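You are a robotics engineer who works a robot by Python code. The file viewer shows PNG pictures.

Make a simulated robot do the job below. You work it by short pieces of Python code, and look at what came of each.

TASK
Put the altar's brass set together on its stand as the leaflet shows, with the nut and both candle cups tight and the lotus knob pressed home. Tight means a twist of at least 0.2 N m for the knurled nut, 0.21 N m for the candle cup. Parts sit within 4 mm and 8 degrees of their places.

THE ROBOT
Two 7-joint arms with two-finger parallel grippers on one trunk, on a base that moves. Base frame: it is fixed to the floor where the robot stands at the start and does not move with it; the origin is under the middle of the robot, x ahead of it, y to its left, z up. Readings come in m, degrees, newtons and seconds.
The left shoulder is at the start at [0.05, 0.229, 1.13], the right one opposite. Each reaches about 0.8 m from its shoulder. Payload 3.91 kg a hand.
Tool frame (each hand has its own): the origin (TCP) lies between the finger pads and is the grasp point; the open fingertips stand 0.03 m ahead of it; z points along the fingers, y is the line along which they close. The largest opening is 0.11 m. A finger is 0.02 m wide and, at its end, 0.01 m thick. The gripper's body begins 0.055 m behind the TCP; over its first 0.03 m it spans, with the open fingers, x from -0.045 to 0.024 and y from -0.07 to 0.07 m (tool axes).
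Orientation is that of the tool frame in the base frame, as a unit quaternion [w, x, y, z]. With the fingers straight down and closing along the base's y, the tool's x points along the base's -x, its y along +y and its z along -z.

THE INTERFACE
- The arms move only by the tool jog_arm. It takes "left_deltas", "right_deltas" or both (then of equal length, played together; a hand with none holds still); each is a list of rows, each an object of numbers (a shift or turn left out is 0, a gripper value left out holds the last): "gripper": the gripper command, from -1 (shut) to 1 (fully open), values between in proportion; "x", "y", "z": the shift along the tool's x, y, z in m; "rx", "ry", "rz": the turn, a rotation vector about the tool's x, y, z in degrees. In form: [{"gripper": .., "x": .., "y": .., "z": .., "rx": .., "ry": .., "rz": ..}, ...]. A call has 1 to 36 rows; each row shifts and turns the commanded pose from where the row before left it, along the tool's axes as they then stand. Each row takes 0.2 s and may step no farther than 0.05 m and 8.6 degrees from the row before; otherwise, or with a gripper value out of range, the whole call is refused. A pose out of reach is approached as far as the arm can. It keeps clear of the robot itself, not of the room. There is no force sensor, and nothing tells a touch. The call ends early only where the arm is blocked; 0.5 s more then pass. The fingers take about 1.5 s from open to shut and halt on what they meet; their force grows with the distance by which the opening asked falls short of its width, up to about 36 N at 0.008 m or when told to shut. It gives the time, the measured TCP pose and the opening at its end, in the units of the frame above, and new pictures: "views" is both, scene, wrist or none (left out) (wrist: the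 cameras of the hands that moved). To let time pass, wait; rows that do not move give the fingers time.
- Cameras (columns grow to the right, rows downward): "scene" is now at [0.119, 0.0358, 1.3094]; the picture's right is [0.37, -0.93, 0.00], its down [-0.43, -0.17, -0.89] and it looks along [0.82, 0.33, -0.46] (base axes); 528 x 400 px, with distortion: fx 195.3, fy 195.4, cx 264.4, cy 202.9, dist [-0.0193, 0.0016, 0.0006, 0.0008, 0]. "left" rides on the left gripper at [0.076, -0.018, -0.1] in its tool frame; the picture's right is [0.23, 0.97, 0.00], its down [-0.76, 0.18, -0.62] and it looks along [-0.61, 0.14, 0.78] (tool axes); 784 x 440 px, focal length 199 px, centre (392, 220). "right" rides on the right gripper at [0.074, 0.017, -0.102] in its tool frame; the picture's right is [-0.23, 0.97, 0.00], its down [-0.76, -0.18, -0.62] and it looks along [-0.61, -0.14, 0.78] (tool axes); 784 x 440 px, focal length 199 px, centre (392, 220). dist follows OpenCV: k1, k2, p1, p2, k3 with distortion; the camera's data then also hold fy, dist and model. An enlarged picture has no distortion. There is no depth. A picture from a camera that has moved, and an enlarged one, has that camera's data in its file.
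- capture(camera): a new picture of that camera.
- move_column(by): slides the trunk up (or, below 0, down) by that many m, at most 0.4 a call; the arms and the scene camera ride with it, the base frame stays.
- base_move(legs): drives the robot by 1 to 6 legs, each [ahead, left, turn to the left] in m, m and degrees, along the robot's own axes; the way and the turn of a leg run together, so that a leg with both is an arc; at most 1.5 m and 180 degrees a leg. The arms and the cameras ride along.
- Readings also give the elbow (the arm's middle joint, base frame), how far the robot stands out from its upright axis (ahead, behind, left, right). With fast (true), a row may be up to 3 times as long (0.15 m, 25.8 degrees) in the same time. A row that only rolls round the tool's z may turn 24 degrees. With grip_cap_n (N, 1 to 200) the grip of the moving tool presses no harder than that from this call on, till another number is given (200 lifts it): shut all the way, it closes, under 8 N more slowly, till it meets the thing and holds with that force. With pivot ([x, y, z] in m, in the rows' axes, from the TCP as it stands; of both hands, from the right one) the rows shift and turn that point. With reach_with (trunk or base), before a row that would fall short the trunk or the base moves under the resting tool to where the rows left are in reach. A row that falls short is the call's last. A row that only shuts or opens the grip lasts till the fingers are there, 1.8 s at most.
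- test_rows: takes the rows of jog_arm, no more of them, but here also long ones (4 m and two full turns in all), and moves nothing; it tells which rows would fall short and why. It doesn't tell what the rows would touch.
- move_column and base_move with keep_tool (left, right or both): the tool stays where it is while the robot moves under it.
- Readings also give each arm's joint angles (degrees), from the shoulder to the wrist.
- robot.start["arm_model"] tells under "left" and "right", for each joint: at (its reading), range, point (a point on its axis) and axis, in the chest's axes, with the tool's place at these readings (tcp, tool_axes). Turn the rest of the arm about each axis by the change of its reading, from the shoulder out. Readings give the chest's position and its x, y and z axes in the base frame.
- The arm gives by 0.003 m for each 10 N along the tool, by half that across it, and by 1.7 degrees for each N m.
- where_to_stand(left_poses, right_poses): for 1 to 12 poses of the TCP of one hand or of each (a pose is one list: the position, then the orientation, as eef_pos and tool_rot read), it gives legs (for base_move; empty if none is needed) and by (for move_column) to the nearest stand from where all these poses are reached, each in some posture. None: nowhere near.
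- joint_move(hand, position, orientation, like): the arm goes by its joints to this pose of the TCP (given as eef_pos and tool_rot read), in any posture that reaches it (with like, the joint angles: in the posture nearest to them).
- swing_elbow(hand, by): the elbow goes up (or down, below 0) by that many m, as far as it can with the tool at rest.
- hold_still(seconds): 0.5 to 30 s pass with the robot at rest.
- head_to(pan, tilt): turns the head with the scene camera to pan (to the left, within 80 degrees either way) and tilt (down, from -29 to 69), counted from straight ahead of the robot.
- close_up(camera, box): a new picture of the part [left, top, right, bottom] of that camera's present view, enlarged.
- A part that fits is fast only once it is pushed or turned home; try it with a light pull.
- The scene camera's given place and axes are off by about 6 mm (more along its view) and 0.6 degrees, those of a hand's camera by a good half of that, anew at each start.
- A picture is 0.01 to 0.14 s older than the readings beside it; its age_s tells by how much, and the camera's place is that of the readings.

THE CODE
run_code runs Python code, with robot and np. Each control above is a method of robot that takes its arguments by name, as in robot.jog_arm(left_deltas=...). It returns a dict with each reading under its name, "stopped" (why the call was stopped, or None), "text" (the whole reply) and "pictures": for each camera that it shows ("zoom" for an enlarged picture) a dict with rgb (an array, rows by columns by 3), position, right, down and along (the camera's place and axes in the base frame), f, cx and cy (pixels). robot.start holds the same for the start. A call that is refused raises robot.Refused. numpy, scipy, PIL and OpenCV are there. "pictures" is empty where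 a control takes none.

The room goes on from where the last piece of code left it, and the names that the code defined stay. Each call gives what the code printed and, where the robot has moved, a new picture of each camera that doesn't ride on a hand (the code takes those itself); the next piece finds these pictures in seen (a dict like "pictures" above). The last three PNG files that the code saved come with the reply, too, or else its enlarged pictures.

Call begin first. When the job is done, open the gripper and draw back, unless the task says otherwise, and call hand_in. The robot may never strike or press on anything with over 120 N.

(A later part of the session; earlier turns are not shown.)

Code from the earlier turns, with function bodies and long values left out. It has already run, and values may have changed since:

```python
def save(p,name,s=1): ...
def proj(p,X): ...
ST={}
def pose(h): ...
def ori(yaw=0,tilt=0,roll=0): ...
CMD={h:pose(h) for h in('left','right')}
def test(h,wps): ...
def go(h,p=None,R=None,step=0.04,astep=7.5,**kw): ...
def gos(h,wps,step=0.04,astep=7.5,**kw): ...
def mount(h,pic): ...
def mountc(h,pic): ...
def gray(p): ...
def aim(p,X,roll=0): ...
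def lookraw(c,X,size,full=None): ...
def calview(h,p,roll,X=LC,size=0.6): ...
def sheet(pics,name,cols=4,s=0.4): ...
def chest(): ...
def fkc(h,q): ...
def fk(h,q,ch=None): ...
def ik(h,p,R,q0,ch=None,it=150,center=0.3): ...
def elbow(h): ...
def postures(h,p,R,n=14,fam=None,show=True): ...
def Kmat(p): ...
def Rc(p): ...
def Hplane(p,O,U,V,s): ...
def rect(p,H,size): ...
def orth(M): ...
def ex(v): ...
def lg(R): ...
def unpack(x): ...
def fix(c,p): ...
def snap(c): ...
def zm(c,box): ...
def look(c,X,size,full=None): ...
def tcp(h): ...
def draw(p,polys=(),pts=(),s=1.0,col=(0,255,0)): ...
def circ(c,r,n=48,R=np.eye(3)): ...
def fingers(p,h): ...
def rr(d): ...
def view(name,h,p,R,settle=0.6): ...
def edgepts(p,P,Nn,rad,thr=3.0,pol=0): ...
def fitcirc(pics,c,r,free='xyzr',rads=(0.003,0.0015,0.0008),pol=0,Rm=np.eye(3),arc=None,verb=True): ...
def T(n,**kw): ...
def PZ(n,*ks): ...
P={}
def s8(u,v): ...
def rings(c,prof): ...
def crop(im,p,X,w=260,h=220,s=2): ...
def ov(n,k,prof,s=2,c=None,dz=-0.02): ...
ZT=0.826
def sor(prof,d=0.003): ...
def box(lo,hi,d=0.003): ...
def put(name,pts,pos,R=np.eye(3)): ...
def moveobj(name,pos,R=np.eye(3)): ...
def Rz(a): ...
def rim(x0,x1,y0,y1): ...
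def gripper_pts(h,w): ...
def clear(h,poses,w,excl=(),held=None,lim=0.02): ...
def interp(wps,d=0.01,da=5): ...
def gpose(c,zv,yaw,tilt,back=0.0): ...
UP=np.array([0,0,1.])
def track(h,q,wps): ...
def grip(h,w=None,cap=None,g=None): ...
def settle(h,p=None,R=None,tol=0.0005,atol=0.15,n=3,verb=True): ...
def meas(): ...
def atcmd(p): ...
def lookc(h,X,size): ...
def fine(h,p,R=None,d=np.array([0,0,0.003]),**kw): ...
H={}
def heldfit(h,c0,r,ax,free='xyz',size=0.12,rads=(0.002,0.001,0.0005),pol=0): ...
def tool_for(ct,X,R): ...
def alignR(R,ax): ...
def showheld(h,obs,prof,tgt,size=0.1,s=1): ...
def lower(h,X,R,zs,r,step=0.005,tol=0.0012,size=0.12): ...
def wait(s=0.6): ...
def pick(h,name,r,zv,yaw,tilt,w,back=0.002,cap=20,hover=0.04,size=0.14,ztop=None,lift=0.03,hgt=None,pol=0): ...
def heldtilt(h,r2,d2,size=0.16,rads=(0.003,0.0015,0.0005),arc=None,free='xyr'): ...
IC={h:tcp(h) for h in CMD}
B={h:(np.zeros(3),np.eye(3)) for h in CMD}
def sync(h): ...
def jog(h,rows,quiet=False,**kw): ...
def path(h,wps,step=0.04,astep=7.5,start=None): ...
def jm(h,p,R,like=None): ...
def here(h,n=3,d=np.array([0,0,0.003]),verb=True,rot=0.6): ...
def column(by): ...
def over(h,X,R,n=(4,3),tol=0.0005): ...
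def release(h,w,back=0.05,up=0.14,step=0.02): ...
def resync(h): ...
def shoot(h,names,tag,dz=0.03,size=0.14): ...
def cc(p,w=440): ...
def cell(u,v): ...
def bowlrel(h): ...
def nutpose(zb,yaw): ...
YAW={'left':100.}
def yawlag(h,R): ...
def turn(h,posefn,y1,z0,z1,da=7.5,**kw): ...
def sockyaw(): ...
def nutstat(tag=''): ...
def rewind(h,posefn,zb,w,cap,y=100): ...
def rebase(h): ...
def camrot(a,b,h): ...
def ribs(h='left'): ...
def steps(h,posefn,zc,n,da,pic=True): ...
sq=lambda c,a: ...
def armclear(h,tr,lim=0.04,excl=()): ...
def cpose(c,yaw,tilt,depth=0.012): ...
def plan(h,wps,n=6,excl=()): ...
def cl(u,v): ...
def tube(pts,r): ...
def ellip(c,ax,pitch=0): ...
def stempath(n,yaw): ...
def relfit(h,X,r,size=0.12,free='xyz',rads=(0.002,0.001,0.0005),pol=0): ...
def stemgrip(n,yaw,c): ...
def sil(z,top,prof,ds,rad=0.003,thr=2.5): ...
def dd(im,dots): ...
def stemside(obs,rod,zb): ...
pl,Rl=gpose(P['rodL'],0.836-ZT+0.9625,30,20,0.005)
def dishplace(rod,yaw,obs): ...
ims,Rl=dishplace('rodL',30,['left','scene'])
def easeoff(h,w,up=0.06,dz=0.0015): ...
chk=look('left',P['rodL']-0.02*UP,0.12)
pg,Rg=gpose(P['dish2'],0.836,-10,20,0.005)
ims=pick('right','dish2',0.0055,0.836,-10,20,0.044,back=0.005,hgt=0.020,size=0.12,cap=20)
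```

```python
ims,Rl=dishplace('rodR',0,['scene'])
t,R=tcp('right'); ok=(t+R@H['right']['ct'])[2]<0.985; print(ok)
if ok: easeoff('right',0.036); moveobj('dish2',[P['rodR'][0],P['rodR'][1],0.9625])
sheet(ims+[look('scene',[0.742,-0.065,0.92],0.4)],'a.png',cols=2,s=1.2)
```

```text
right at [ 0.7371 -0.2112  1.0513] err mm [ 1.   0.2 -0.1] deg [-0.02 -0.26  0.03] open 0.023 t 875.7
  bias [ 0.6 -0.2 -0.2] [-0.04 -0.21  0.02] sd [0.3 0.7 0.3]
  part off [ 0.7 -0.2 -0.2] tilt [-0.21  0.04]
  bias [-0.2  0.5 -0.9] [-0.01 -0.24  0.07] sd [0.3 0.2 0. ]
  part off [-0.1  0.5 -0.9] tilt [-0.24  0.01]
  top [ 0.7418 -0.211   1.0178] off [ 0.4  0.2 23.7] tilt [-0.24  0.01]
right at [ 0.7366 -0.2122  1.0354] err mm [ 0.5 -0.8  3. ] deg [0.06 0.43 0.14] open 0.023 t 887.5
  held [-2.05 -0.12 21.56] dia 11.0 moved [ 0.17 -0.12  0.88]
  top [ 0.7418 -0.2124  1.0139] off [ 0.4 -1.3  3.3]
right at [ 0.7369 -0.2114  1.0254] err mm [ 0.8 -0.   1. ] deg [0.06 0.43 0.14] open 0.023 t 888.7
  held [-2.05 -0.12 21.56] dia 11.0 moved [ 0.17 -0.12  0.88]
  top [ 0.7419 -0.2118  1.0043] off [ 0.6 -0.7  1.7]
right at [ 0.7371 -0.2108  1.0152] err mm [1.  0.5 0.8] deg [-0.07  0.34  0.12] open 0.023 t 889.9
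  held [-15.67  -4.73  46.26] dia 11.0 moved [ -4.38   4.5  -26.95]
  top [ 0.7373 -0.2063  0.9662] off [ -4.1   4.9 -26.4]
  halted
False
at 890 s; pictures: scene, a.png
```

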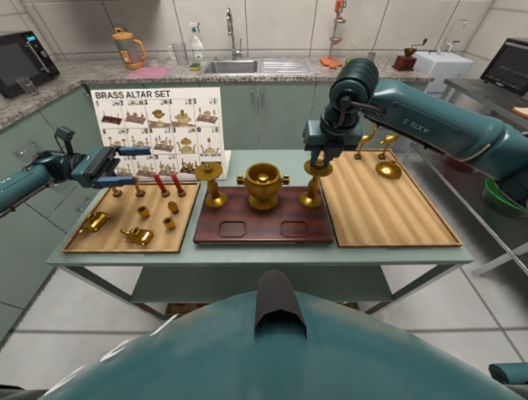

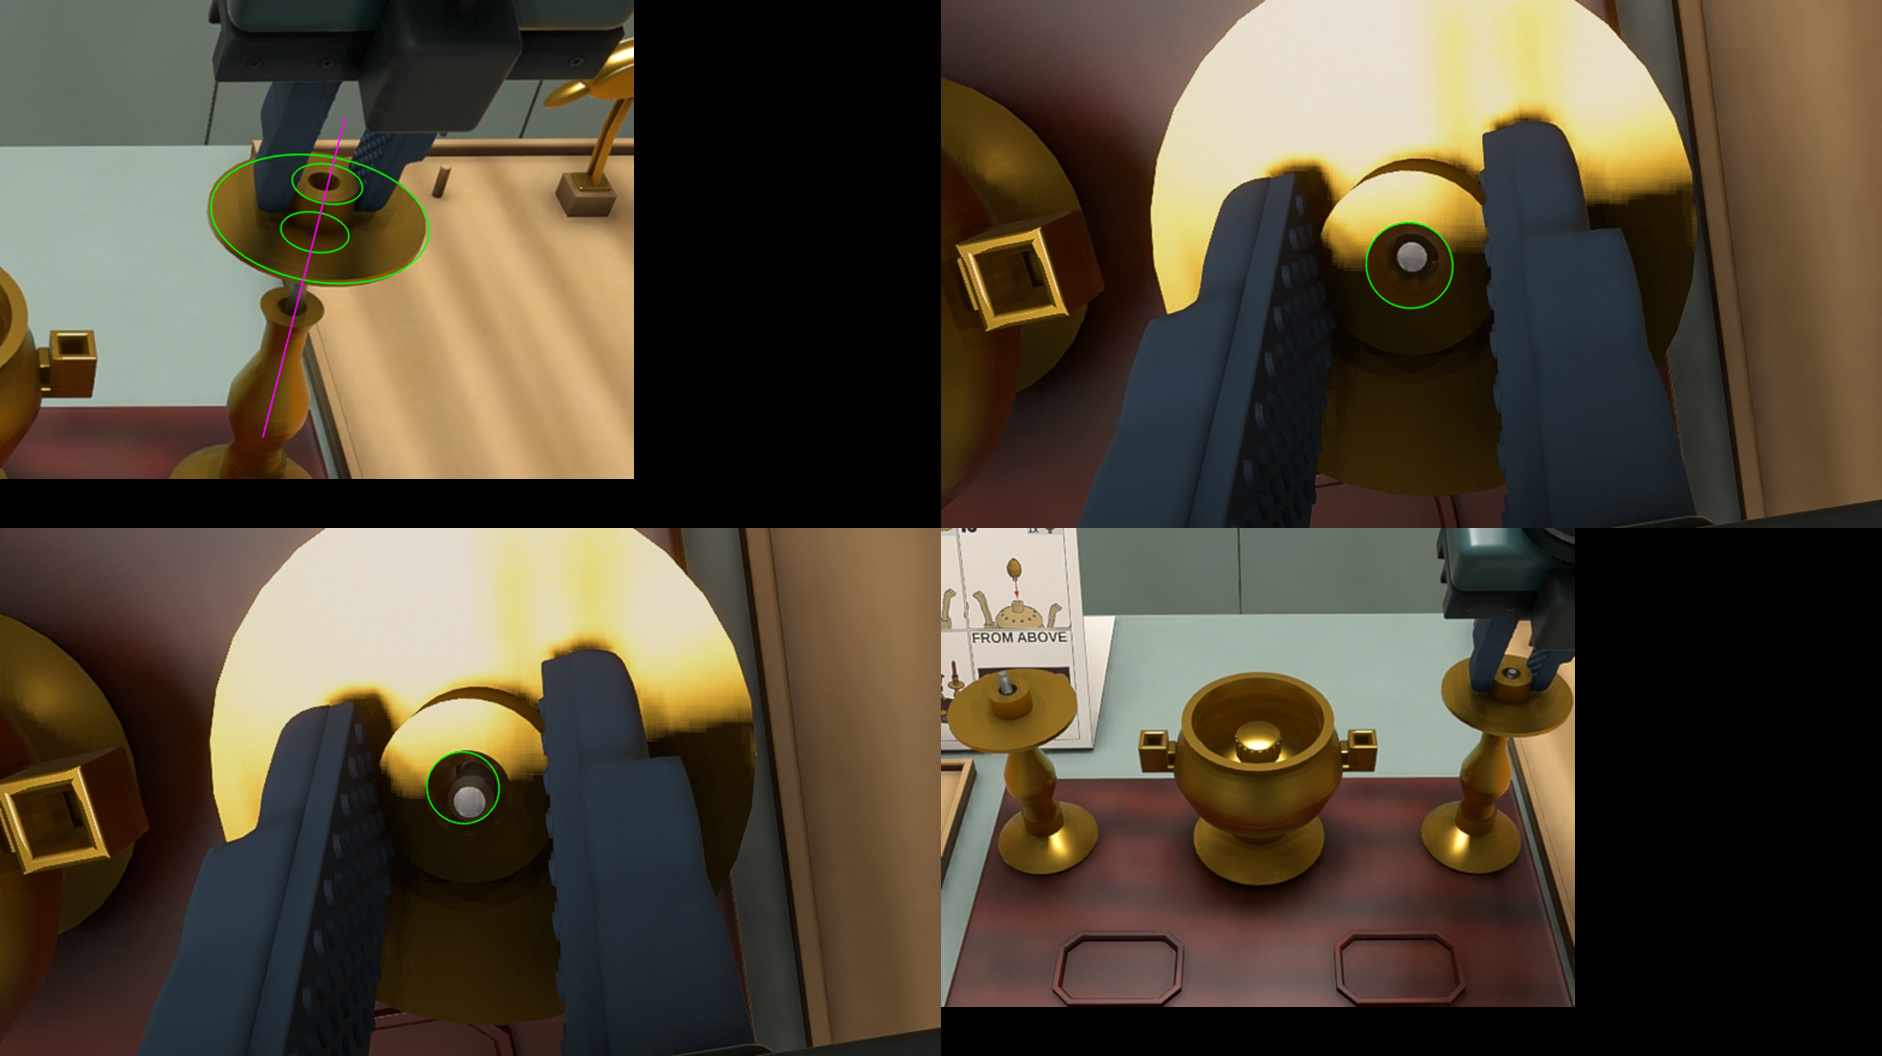

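```python
ct=H['right']['ct']
for z in(0.986,0.983,0.9812):
    go('right',tool_for(ct,[*P['rodR'][:2],z],Rl),Rl,step=0.004); wait(); t,R=tcp('right'); print(t+R@ct)
ok=(t+R@ct)[2]<0.985; print(ok)
if ok: easeoff('right',0.036); moveobj('dish2',[P['rodR'][0],P['rodR'][1],0.9625])
a=look('right',P['rodR'],0.12); print(fitcirc([a],P['rodR'],0.002,free='xy',rads=(0.002,0.001))[0])
go('right',(0.68,-0.42,1.08),ori(20,40))
sheet([a,look('scene',[0.742,-0.065,0.92],0.42)],'a.png',cols=2,s=1.2)
```

```text
right at [ 0.7372 -0.2111  1.0087] err mm [1.1 0.3 0.9] deg [-0.07  0.34  0.12] open 0.022 t 891.7
[ 0.7424 -0.211   0.9869]
right at [ 0.7356 -0.2101  1.0063] err mm [-0.5  1.3  1.5] deg [-0.07  0.34  0.12] open 0.0215 t 892.9
[ 0.7414 -0.2107  0.9839]
right at [ 0.7356 -0.2101  1.0062] err mm [-0.5  1.3  3.2] deg [-0.07  0.34  0.12] open 0.0215 t 893.9
[ 0.7416 -0.2106  0.984 ]
True
right opening 0.0362 None
right at [ 0.7372 -0.2137  1.0635] err mm [ 1.1 -2.3  0.5] deg [-0.05  0.33  0.  ] open 0.0362 t 897.5
circ [ 0.7415 -0.2114  0.9941] dia 4.0 med 0.02 n 72
[ 0.7415 -0.2114  0.9941]
right at [ 0.681  -0.4202  1.0815] err mm [ 1.  -0.2  1.5] deg [ 0.25 -0.07  0.03] open 0.0362 t 899.7
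at 900 s; pictures: scene, a.png
```

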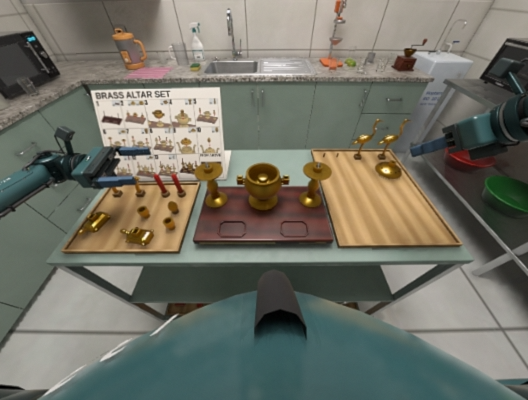

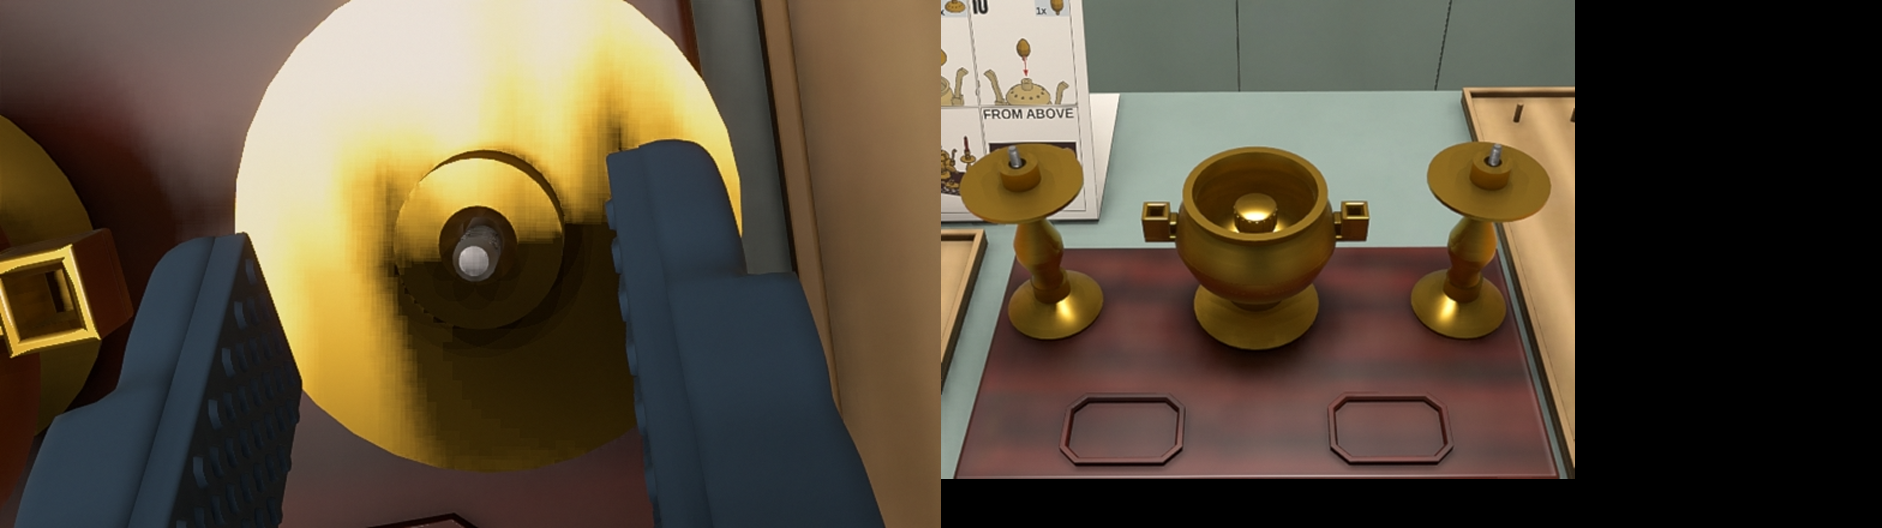

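```python
p,R=CMD['left']; go('left',p+0.08*UP)
pg,Rg=gpose(P['cup2'],0.8445,-25,0,0.01)
print(clear('left',interp([(pg+0.1*UP,Rg),(pg,Rg)]),0.044))
go('left',(0.68,0.25,1.08),ori(-40,40)); 
q=ik('left',pg+0.19*UP,Rg,[82,50,-62,67,-103,100,0])[0]; print(q)
jm('left',pg+0.19*UP,Rg,q); grip('left',0.044)
pl=np.array([*P['rodL'][:2],0.9835+pg[2]-ZT])
print(test('left',[(pg,Rg),(pg+0.2*UP,Rg),(pl+0.05*UP,ori(-30,0)),(pl,ori(-30,0))]))
go('left',pg+0.08*UP)
ims=pick('left','cup2',0.014,0.8445,-25,0,0.044,back=0.01,hgt=0.035,cap=18,lift=0.03,hover=0.04,size=0.12)
ims.append(heldtilt('left',0.0095,0.035,size=0.12,rads=(0.002,0.001,0.0005),arc=(0.0,1.1)))
sheet(ims,'a.png',cols=2,s=1)
```

```text
left at [0.73   0.2694 1.081 ] err mm [ 0.  -0.6  1. ] deg [-0.07  0.03  0.17] open 0.1095 t 900.5
{'fing-cup2': np.float64(8.1), 'fing-table': np.float64(18.5), 'fing-rims': np.float64(18.4)}
left at [0.6801 0.2478 1.0799] err mm [ 0.1 -2.2 -0.1] deg [-0.23 -0.14  0.31] open 0.1095 t 902.7
[ 111.5891   57.1163 -100.004   104.0192  -76.7444   95.1699   21.5281]
left jm [0.6593 0.2041 1.064 ] [-0.4 -0.2 -0.5] [ 0.07 -0.15  0.29] [108.1, 57.5, -96.2, 104.4, -78.5, 96.4, 22.3] None t 904.2
left opening 0.0461 None
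every row is in reach
left at [0.6604 0.2024 0.9547] err mm [ 0.6 -1.9  0.2] deg [ 0.21 -0.08 -0.18] open 0.044 t 907.9
left at [0.6602 0.2042 0.9126] err mm [ 0.4 -0.1 -1.9] deg [ 0.21 -0.08 -0.18] open 0.044 t 908.8
circ [0.6565 0.2043 0.8606] dia 28.0 med 0.03 n 72
circ [0.6569 0.2045 0.8604] dia 28.0 med 0.02 n 72
left at [0.6579 0.2035 0.8739] err mm [ 1.  -1.  -0.4] deg [ 0.21 -0.08 -0.18] open 0.044 t 912.2
  held [ 0.3  -0.36 13.86] dia 28.0 moved [ 1.34 -0.78 -0.92]
left opening 0.0275 None
  held [ 0.26  0.07 13.95] dia 28.0 moved [-0.22 -0.38 -0.09]
left at [0.6563 0.2048 0.9052] err mm [-0.5  0.3  0.9] deg [ 0.17 -0.19 -0.18] open 0.0271 t 916.1
  held [ 0.24  0.05 14.01] dia 28.0 moved [-0.01  0.03 -0.06]
  lower circle off [-0.39  0.23  0.  ] dia 20.3 deg [-0.63  0.38]
at 917 s; pictures: scene, a.png
```

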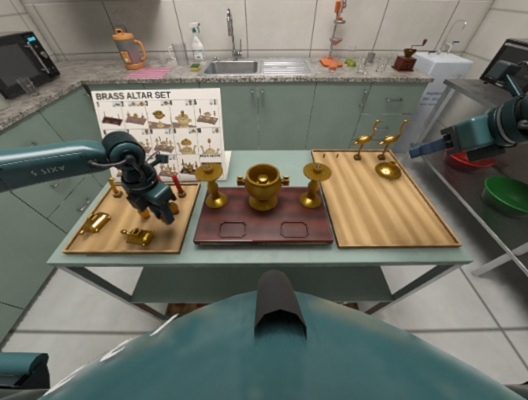

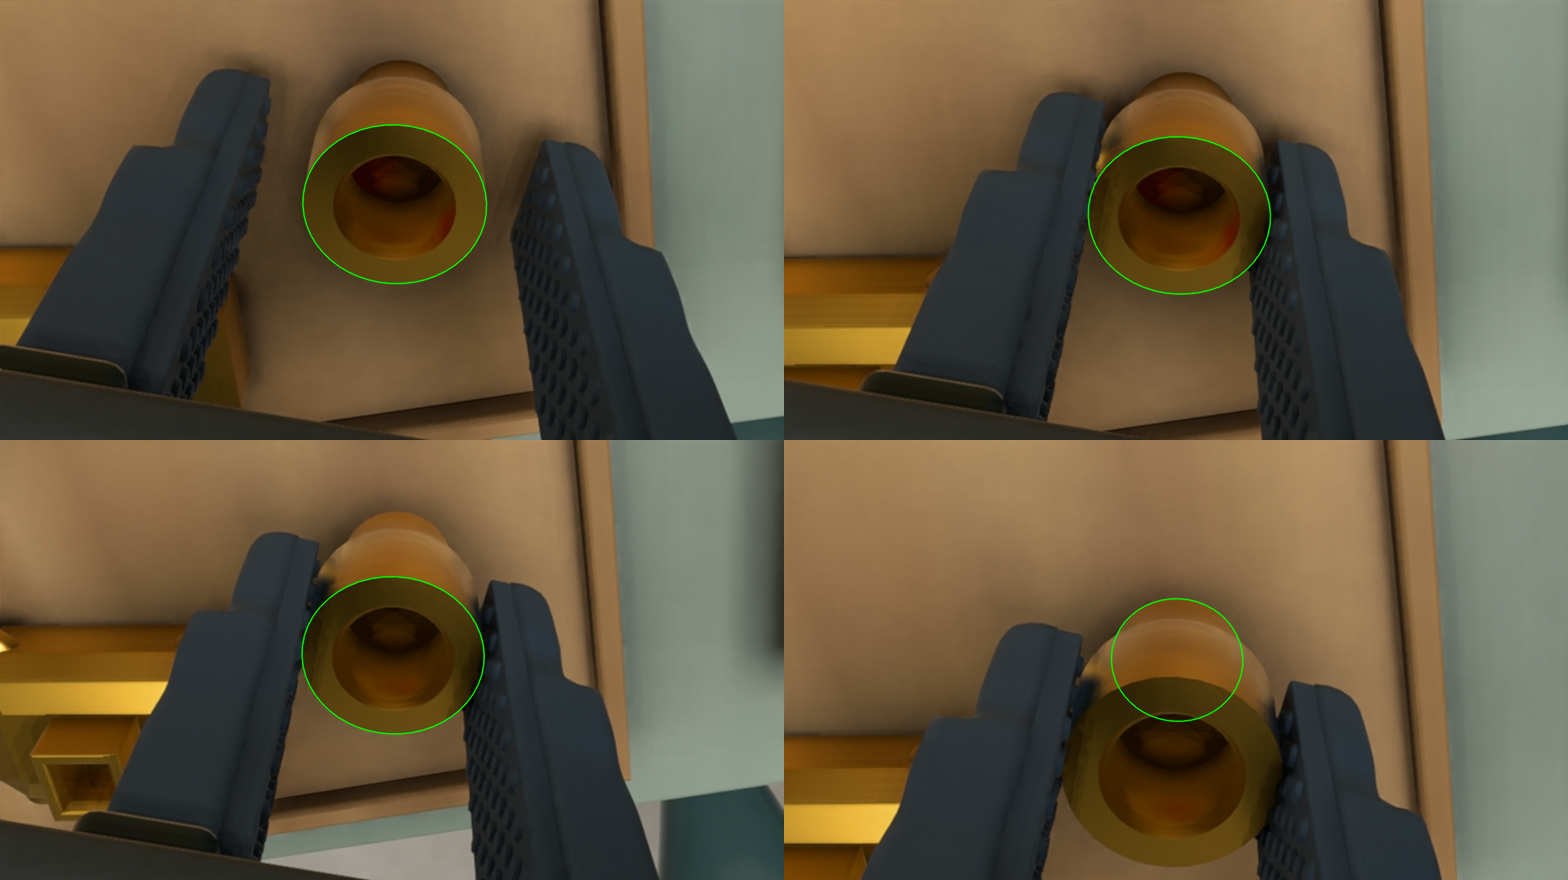

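```python
HC=0.0345
def cupsetup(rod):
    global XC,CD,Y0
    h='left'; ct=H[h]['ct']; p,R=CMD[h]
    gos(h,[([p[0],p[1],1.085],R),([*P[rod][:2],1.085],ori(-30,0))],step=0.025,astep=6)
    j7=ST['left_joint angles'][6]; Y0=round(-30+(160-j7)); YAW[h]=-30
    XC=P[rod][:2].copy(); CD=np.array([*XC,0.9700])
    turn(h,cuppose,Y0,1.085-HC-ct[2],1.085-HC-ct[2]); wait(); print(Y0,ST['left_joint angles'])
    z=look(h,P[rod],0.06); c,r=fitcirc([z],P[rod],0.002,free='xy',rads=(0.002,0.001,0.0005))
    z2=look(h,CD,0.16); cd,r=fitcirc([z2],CD,0.0378,free='xyz'); print('rod-dish',(c-cd)*1000)
    over(h,P[rod]+[0,0,HC+0.003],ori(Y0,0))
    d,z3=dishrel(); print('cup - dish',(d+CMD[h][1]@ct)*1000)
    return [draw(z,[circ(c,0.002)]),draw(z2,[circ(cd,0.0378)]),z3,look('scene',P[rod],0.08)]
def cuppose(zb,yaw): R=ori(yaw,0); return tool_for(H['left']['ct'],[XC[0],XC[1],zb+HC],R),R
def dishrel():
    z=look('left',CD,0.2); t,R=z['tcp']
    c,_=fitcirc([z],CD,0.0378,free='xyz',verb=False,rads=(0.002,0.001,0.0004))
    return t-c,draw(z,[circ(c,0.0378)])
H['left']['ax']=np.array([0,0,-1.])
ims=cupsetup('rodL'); sheet(ims,'a.png',cols=2,s=1.2)
```

```text
left at [0.7434 0.0817 1.0862] err mm [1.1 0.7 1.2] deg [-0.05 -0.11  0.1 ] open 0.0271 t 920.3
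110 [113.8, 28.6, -106.1, 79.2, -69.0, 90.0, 157.6]
circ [0.7429 0.0818 0.9951] dia 4.0 med 0.01 n 72
circ [0.7433 0.0811 0.9698] dia 75.6 med 0.05 n 56
rod-dish [-0.4584  0.628  25.2595]
  bias [-0.9  1.7  0.1] [ 0.05 -0.08 -0.15] sd [0.1 0.4 0.9]
  part off [-0.9  1.7  0.1] tilt [-0.08 -0.05]
  bias [ 1.  -0.6 -0.5] [ 0.07 -0.02 -0.13] sd [0.3 0.2 0.2]
  part off [ 1.  -0.6 -0.5] tilt [-0.02 -0.07]
cup - dish [-2.1902  0.7828 62.1936]
at 938 s; pictures: scene, a.png
```

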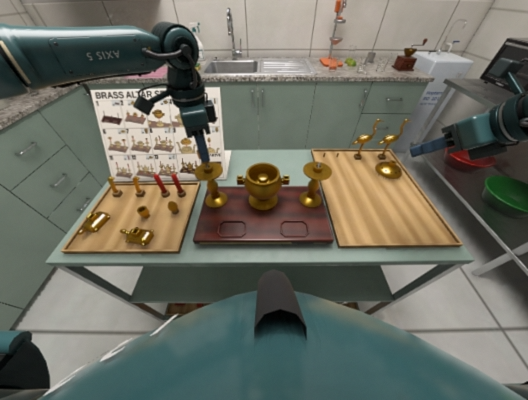

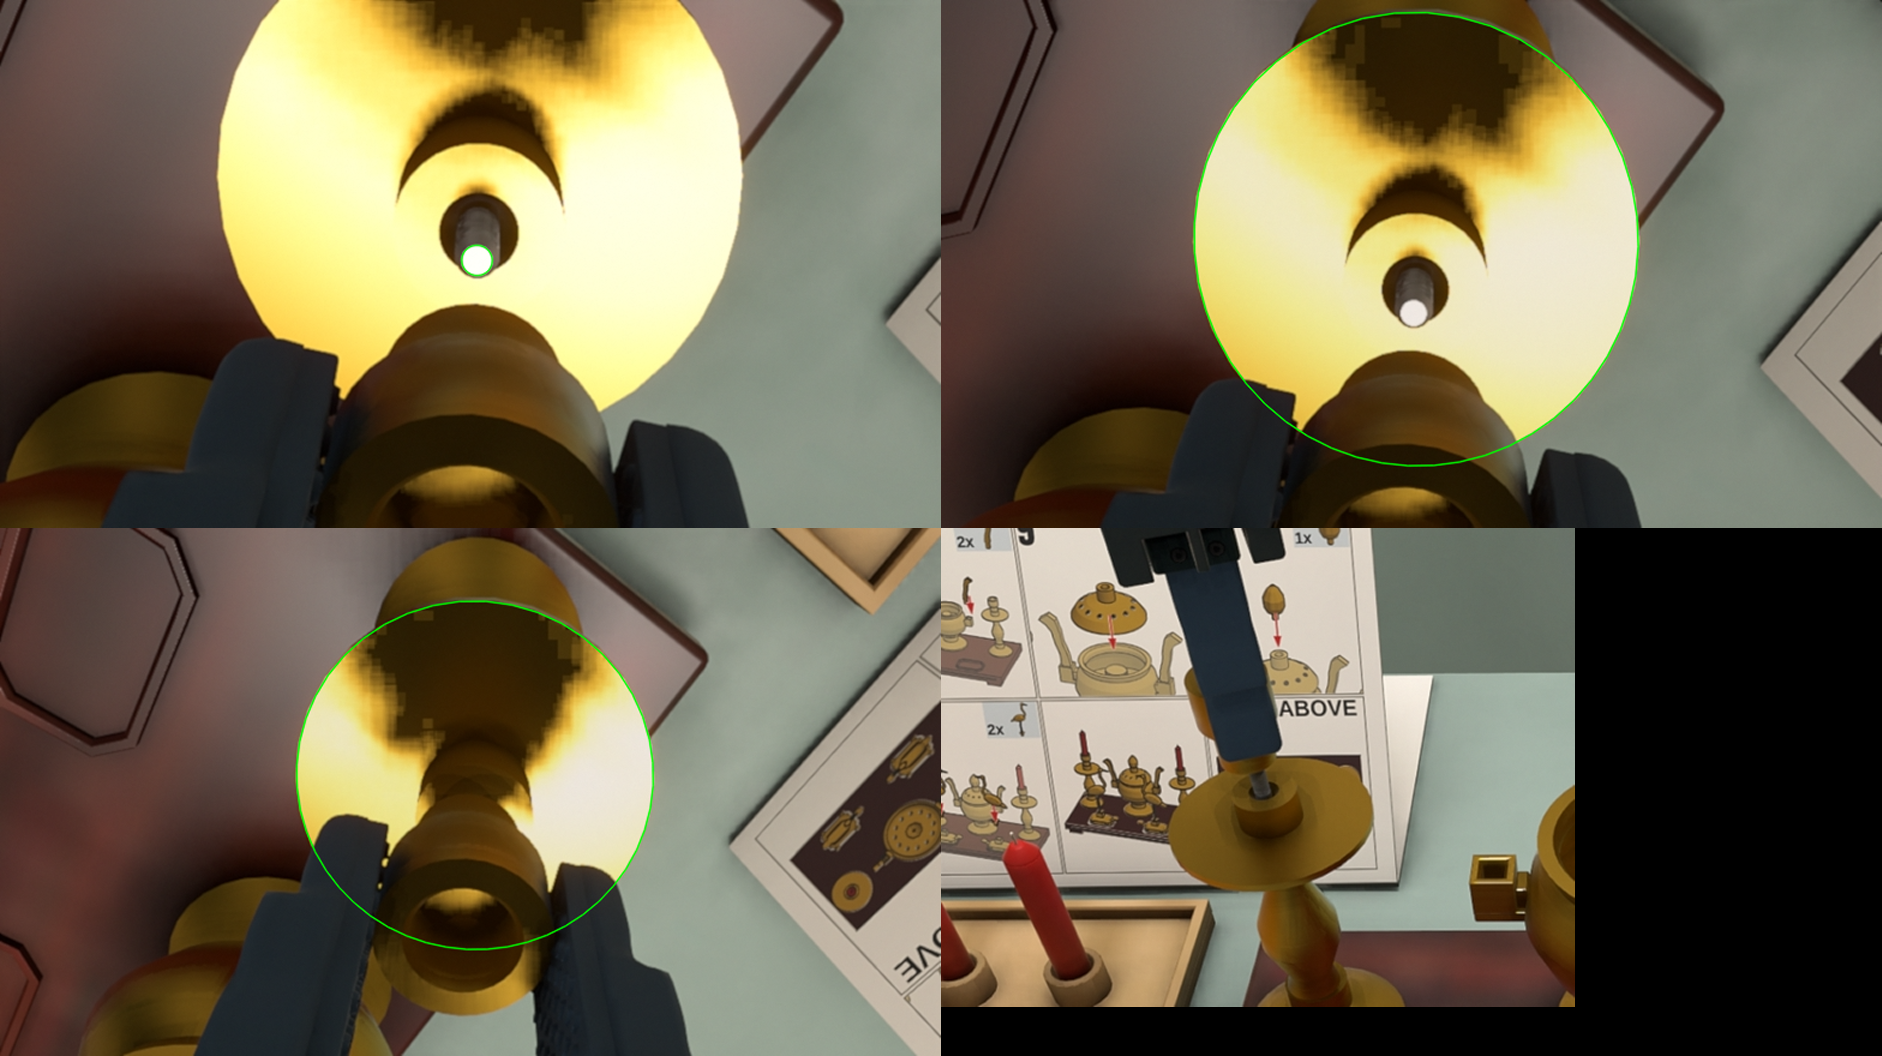

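```python
def rebase2():
    d,im=dishrel(); B['left']=(d+CD-IC['left'][0],B['left'][1]); sync('left'); return d,im
def cupdown(zs):
    ct=H['left']['ct']
    for zb in zs:
        go('left',*cuppose(zb,YAW['left']),step=0.003,quiet=True); wait()
        d,im=dishrel(); top=d+CD+CMD['left'][1]@ct
        print('cmd bottom',round(zb,4),'seen',round(top[2]-HC,4),'lag',round((top[2]-HC-zb)*1000,2),'xy',np.round((top[:2]-XC)*1000,2))
        if top[2]-HC-zb>0.0014: break
    return zb,im
CD=np.array([XC[0]+0.00046,XC[1]-0.0006,0.9698])
rebase2(); fine('left',*cuppose(P['rodL'][2]+0.003,Y0))
zc,im=cupdown(np.arange(0.9962,0.982,-0.002))
sheet([im,look('scene',P['rodL'],0.08)],'a.png',cols=2,s=1.2)
```

```text
left at [0.7438 0.0796 1.0461] err mm [ 1.4 -1.1 -0.5] deg [ 0.25 -0.07  0.38] open 0.0271 t 939.2
cmd bottom 0.9962 seen 0.9962 lag -0.01 xy [ 1.14 -0.06]
cmd bottom 0.9942 seen 0.9943 lag 0.1 xy [ 1.2  -0.01]
cmd bottom 0.9922 seen 0.993 lag 0.77 xy [1.35 0.1 ]
cmd bottom 0.9902 seen 0.9914 lag 1.18 xy [1.27 0.  ]
cmd bottom 0.9882 seen 0.9888 lag 0.61 xy [ 0.9 -0.3]
cmd bottom 0.9862 seen 0.9884 lag 2.17 xy [ 0.94 -0.19]
at 947 s; pictures: scene, a.png
```

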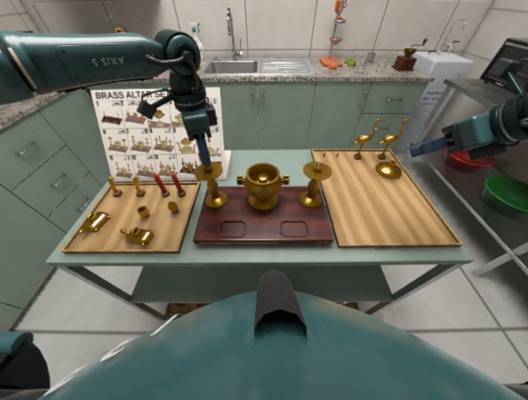

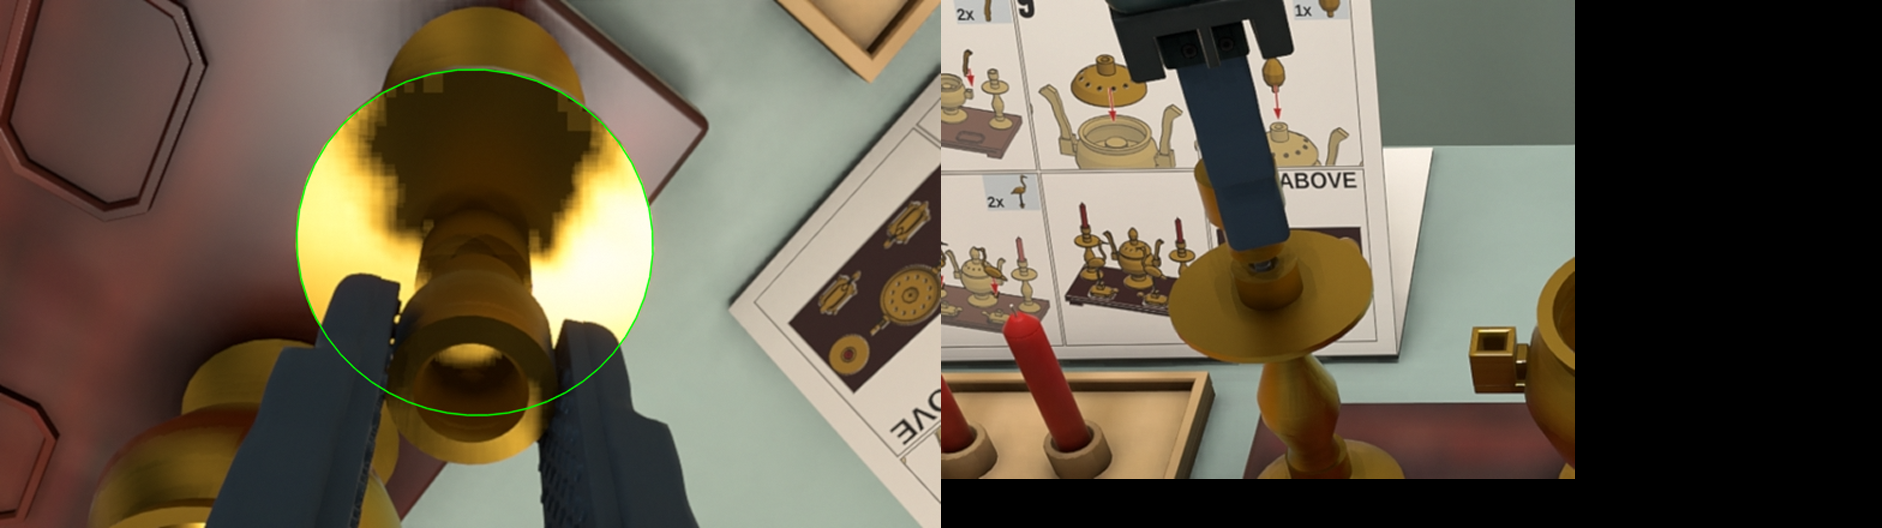

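```python
def cupstat(tag='',r0=None):
    h='left'; r0=yawlag(h,pose(h)[1]); wait(); z=look(h,CD+0.025*UP,0.2); t,R=z['tcp']
    c,_=fitcirc([z],CD,0.0378,free='xyz',verb=False,rads=(0.002,0.001,0.0004))
    z2=look(h,t+R@H[h]['ct'],0.08); t2,R2=z2['tcp']
    cc_,_=fitcirc([z2],t2+R2@H[h]['ct'],0.014,free='xyz',verb=False,rads=(0.002,0.001,0.0004)); ct=R2.T@(cc_-t2)
    top=t+R@ct-c+CD
    print(tag,'yaw',YAW[h],'cup bottom',round(top[2]-HC,5),'hand bottom',round((t-c+CD)[2]-H[h]['ct'][2]-HC,5),'cmd',round(CMD[h][0][2]-H[h]['ct'][2]-HC,5),'ct',np.round(ct*1000,1),'lag',round(r0,2),round(yawlag(h,R),2),'open',ST['left_opening'])
    return top[2]-HC,draw(z2,[circ(cc_,0.014)])[:,192:592]
ims=[cupstat()[1]]
for k in range(1,5):
    turn('left',cuppose,Y0-80*k,zc,zc); zb,im=cupstat(); ims.append(im)
sheet(ims,'a.png',cols=5,s=0.95)
```

```text
yaw 110 cup bottom 0.98839 hand bottom 0.98836 cmd 0.9862 ct [ 0.2  0.  14. ] lag 0.31 0.18 open 0.0271
 yaw 30 cup bottom 0.98869 hand bottom 0.98783 cmd 0.9862 ct [ 0.9  0.  13.1] lag 0.06 0.03 open 0.0271
 yaw -50 cup bottom 0.99002 hand bottom 0.98796 cmd 0.9862 ct [ 2.2 -0.1 11.9] lag 0.15 0.13 open 0.0271
 yaw -130 cup bottom 0.98978 hand bottom 0.98777 cmd 0.9862 ct [ 2.1 -0.1 12. ] lag 0.28 -0.12 open 0.0271
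 yaw -210 cup bottom 0.98895 hand bottom 0.98737 cmd 0.9862 ct [ 1.8 -0.1 12.4] lag -0.05 0.06 open 0.0271
at 960 s; pictures: scene, a.png
```

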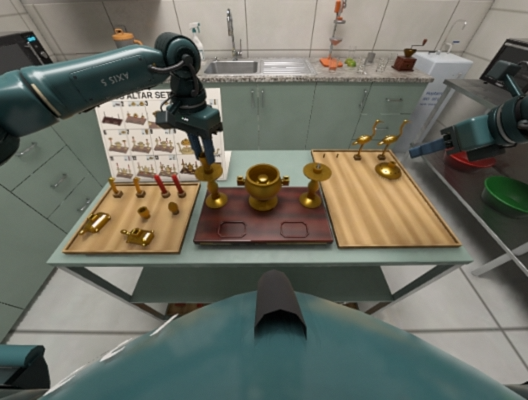

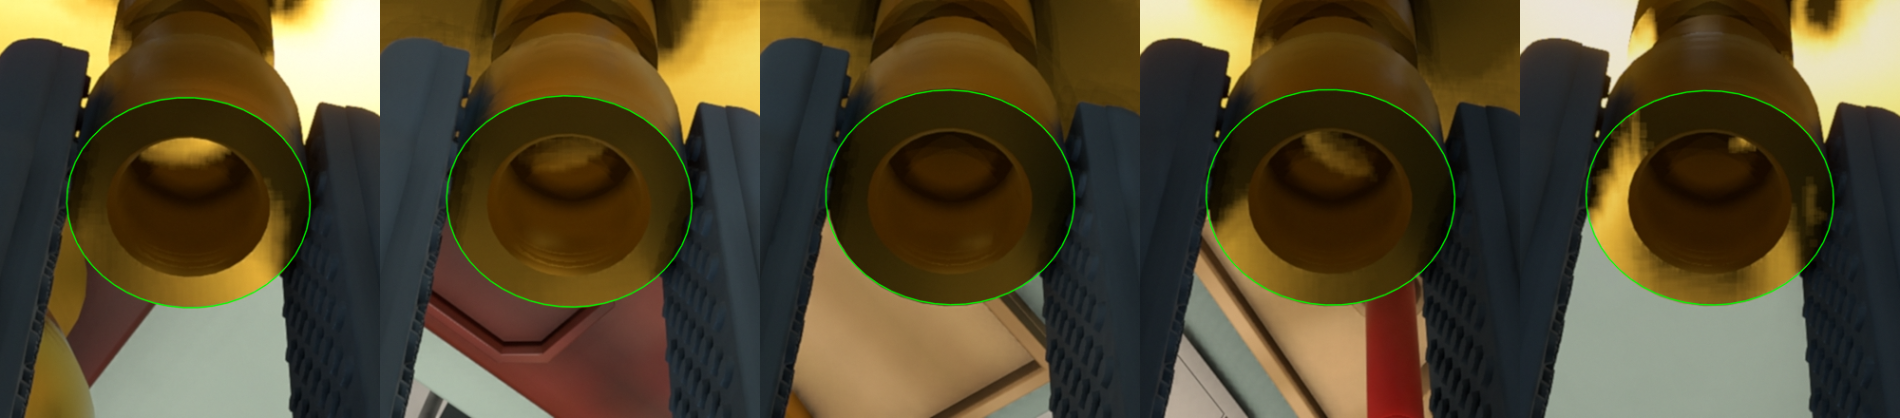

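```python
def cupgap(zb):
    s=look('scene',CD+0.025*UP,0.05)
    c,_=fitcirc([s],CD,0.0378,free='xy',verb=False,rads=(0.003,0.001,0.0005))
    cc_,_=fitcirc([s],[c[0],c[1],zb+HC],0.009,free='z',verb=False,rads=(0.002,0.001,0.0005))
    print('   scene: cup bottom',round(cc_[2]-HC,5))
    u,v=proj(s,cc_-0.02*UP).astype(int)
    return cc_[2]-HC,draw(s,[circ(cc_,0.009)],s=2.5)[max(0,int(v*2.5)-200):int(v*2.5)+200,int(u*2.5)-160:int(u*2.5)+160]
def rewindcup(zb,cap=15):
    h='left'; p,R=CMD[h]; grip(h,0.038); wait(); rebase2(); fine(h,*cuppose(zb,YAW[h]),quiet=True)
    turn(h,cuppose,10,zb,zb); wait(); z,im=cupgap(zb)
    turn(h,cuppose,Y0,zb,zb); wait(); rebase2(); fine(h,*cuppose(zb,Y0),quiet=True); wait()
    d,_=dishrel(); print('   xy before closing',np.round((d+CD+CMD[h][1]@H[h]['ct']-np.r_[XC,zb+HC])*1000,2))
    grip(h,g=-1,cap=cap); return z,im
def handz():
    d,_=dishrel(); return (d+CD)[2]-H['left']['ct'][2]-HC
def stroke(zb,parts=4):
    h='left'; out=[]; wait(); z0=handz()
    for k in range(1,parts+1):
        turn(h,cuppose,Y0-320*k/parts,zb-0.001*320/360*(k-1)/parts,zb-0.001*320/360*k/parts); r0=yawlag(h,pose(h)[1]); wait(); out.append((round((handz()-z0)*1000,2),round(r0,2),ST['left_opening']))
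    print('   stroke (sunk mm, lag, opening)',[tuple(float(a) for a in o) for o in out]); return zb-0.001*320/360
zb=0.9874; ims=[]
for k in range(3):
    z,im=rewindcup(zb); ims.append(im); zb=stroke(zb)
sheet(ims,'a.png',cols=4,s=1.4)
```

```text
left opening 0.0383 None
   scene: cup bottom 0.98664
   xy before closing [0.16 0.3  0.04]
left opening 0.0265 None
   stroke (sunk mm, lag, opening) [(0.09, -0.09, 0.0264), (0.11, 0.15, 0.0257), (-0.27, 0.19, 0.0257), (-0.67, -0.18, 0.0257)]
left opening 0.0374 None
   scene: cup bottom 0.98739
   xy before closing [-0.53  0.64  0.32]
left opening 0.0264 None
   stroke (sunk mm, lag, opening) [(-0.05, -0.2, 0.0256), (-0.03, -0.21, 0.0256), (-0.23, 0.03, 0.0257), (-0.81, 0.29, 0.0256)]
left opening 0.0377 None
   scene: cup bottom 0.98655
   xy before closing [-0.14 -0.26 -0.96]
left opening 0.0273 None
   stroke (sunk mm, lag, opening) [(-0.16, 0.17, 0.0272), (-0.04, 0.04, 0.0272), (-0.19, 0.03, 0.0272), (-0.81, -0.29, 0.0272)]
at 1051 s; pictures: scene, a.png
```

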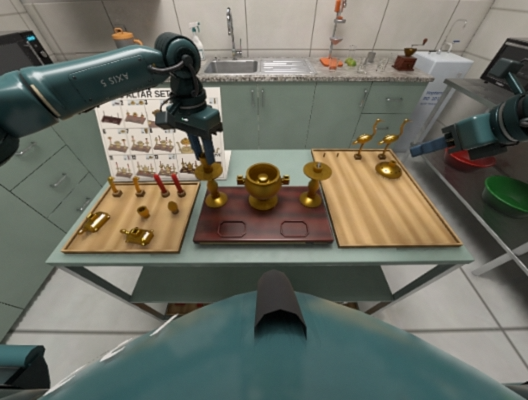

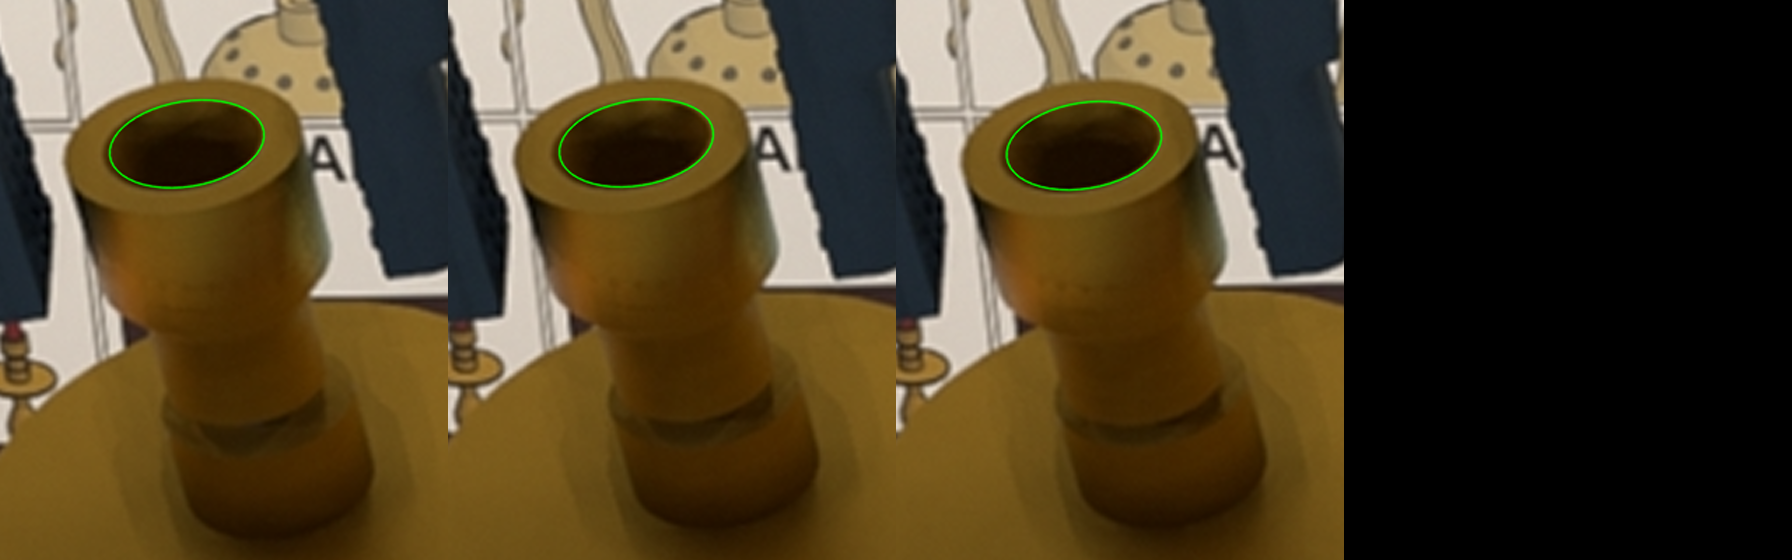

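```python
z,im=rewindcup(zb); zb=stroke(zb,parts=8); z2,im2=cupgap(zb)
sheet([im,im2],'a.png',2,1); print(zb)
```

```text
left opening 0.0379 None
   scene: cup bottom 0.98565
   xy before closing [0.65 0.24 0.1 ]
left opening 0.0268 None
   stroke (sunk mm, lag, opening) [(0.1, -0.13, 0.0267), (0.35, 0.06, 0.0258), (0.49, -0.2, 0.0258), (0.44, -0.32, 0.0258), (0.49, -0.14, 0.0258), (0.16, -0.22, 0.0258), (0.11, -0.26, 0.0258), (-0.33, -0.29, 0.0258)]
   scene: cup bottom 0.98456
0.9838444444444443
at 1085 s; pictures: scene, a.png
```

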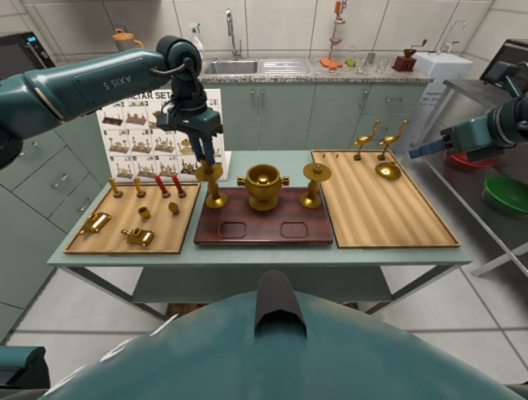

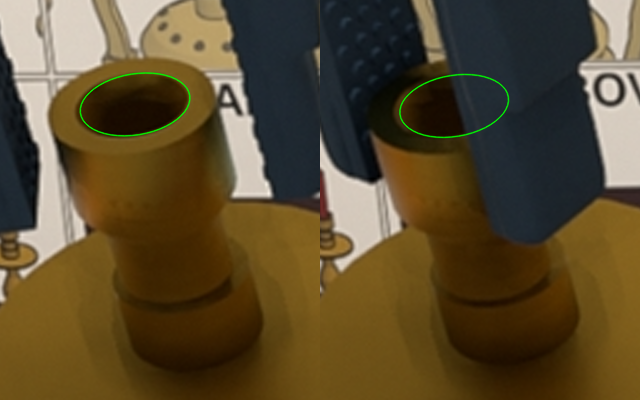

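```python
zb=0.9842
z,im=rewindcup(zb); zb=stroke(zb,parts=8); z2,im2=cupgap(zb)
sheet([im,im2],'a.png',2,1); print(zb)
```

```text
left opening 0.0379 None
   scene: cup bottom 0.9847
   xy before closing [ 0.03  0.35 -0.15]
left opening 0.0268 None
   stroke (sunk mm, lag, opening) [(0.03, -0.37, 0.0254), (0.21, -0.3, 0.0253), (0.33, -0.43, 0.0253), (0.27, -0.07, 0.0254), (0.41, -0.04, 0.0254), (0.18, -0.22, 0.0266), (1.15, -0.26, 0.026), (1.11, -0.75, 0.0264)]
   scene: cup bottom 0.98419
0.983311111111111
at 1121 s; pictures: scene, a.png
```

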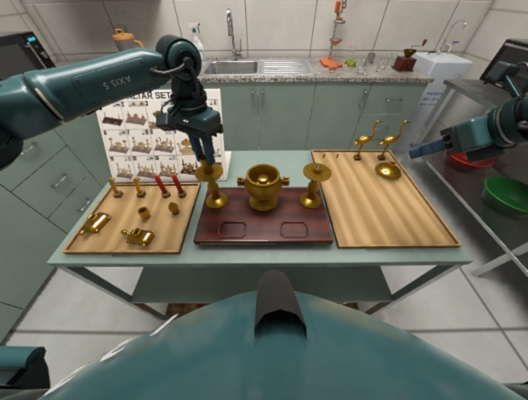

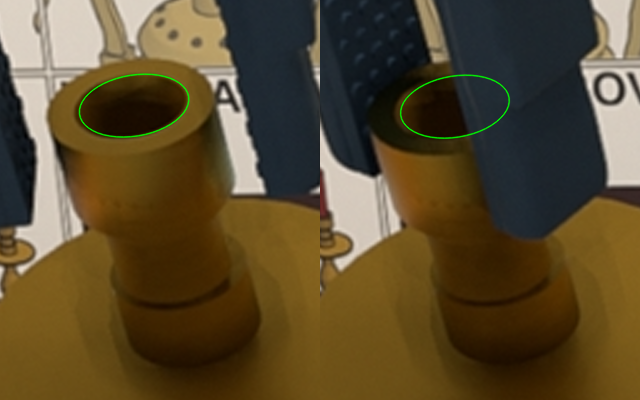

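```python
zb=0.9835
z,im=rewindcup(zb,cap=28); steps('left',cuppose,zb,10,2,False); z2,im2=cupgap(zb)
sheet([im,im2],'a.png',2,1); print(ST['left_opening'])
```

```text
left opening 0.0378 None
   scene: cup bottom 0.98435
   xy before closing [-0.05  0.57 -0.96]
left opening 0.0269 None
lag cam  [0.51 0.54 0.9  0.66 1.13 1.01 0.84 1.22 1.09 1.26]
lag read at end [ 0.01 -0.2   0.21 -0.15  0.36  0.04 -0.13  0.22 -0.    0.44]
lag read later  [-0.4  -0.3  -0.14 -0.37  0.   -0.17 -0.44 -0.07 -0.28 -0.18]
   scene: cup bottom 0.98431
0.0269
at 1148 s; pictures: scene, a.png
```

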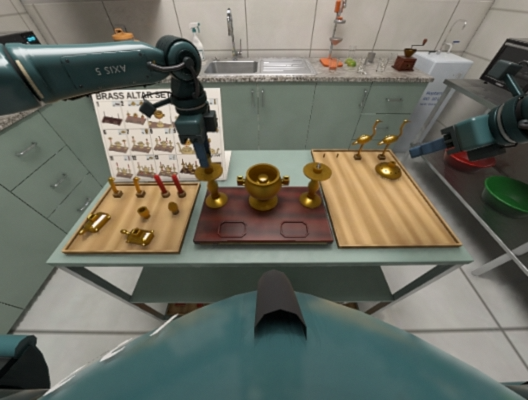

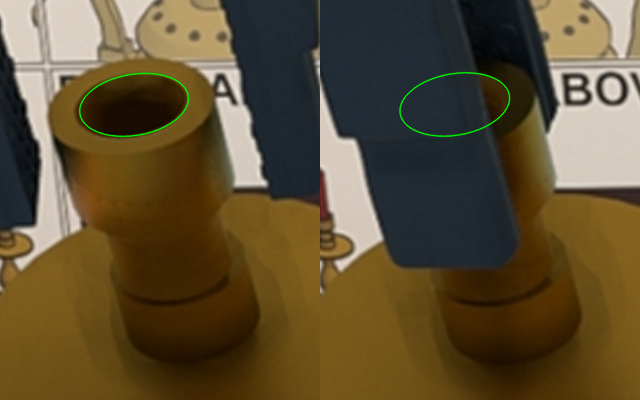

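```python
steps('left',cuppose,zb,6,3,False)
a=snap('left'); grip('left',0.038); wait(); b=snap('left'); print('springback',camrot(a,b,'left'))
s=look('scene',CD+0.015*UP,0.03); save(s,'a.png',2)
```

```text
lag cam  [-0.02  0.01 -0.02  0.24  0.28  0.14]
lag read at end [0.09 0.07 0.06 0.46 0.38 0.06]
lag read later  [-0.22 -0.27 -0.31 -0.11  0.   -0.26]
left opening 0.038 None
springback (array([ 0.0186, -0.0607, -0.5802]), array([ 0.7443, -0.2313, -0.1815]), np.float64(0.17985234818993945), 219)
at 1156 s; pictures: scene, a.png
```

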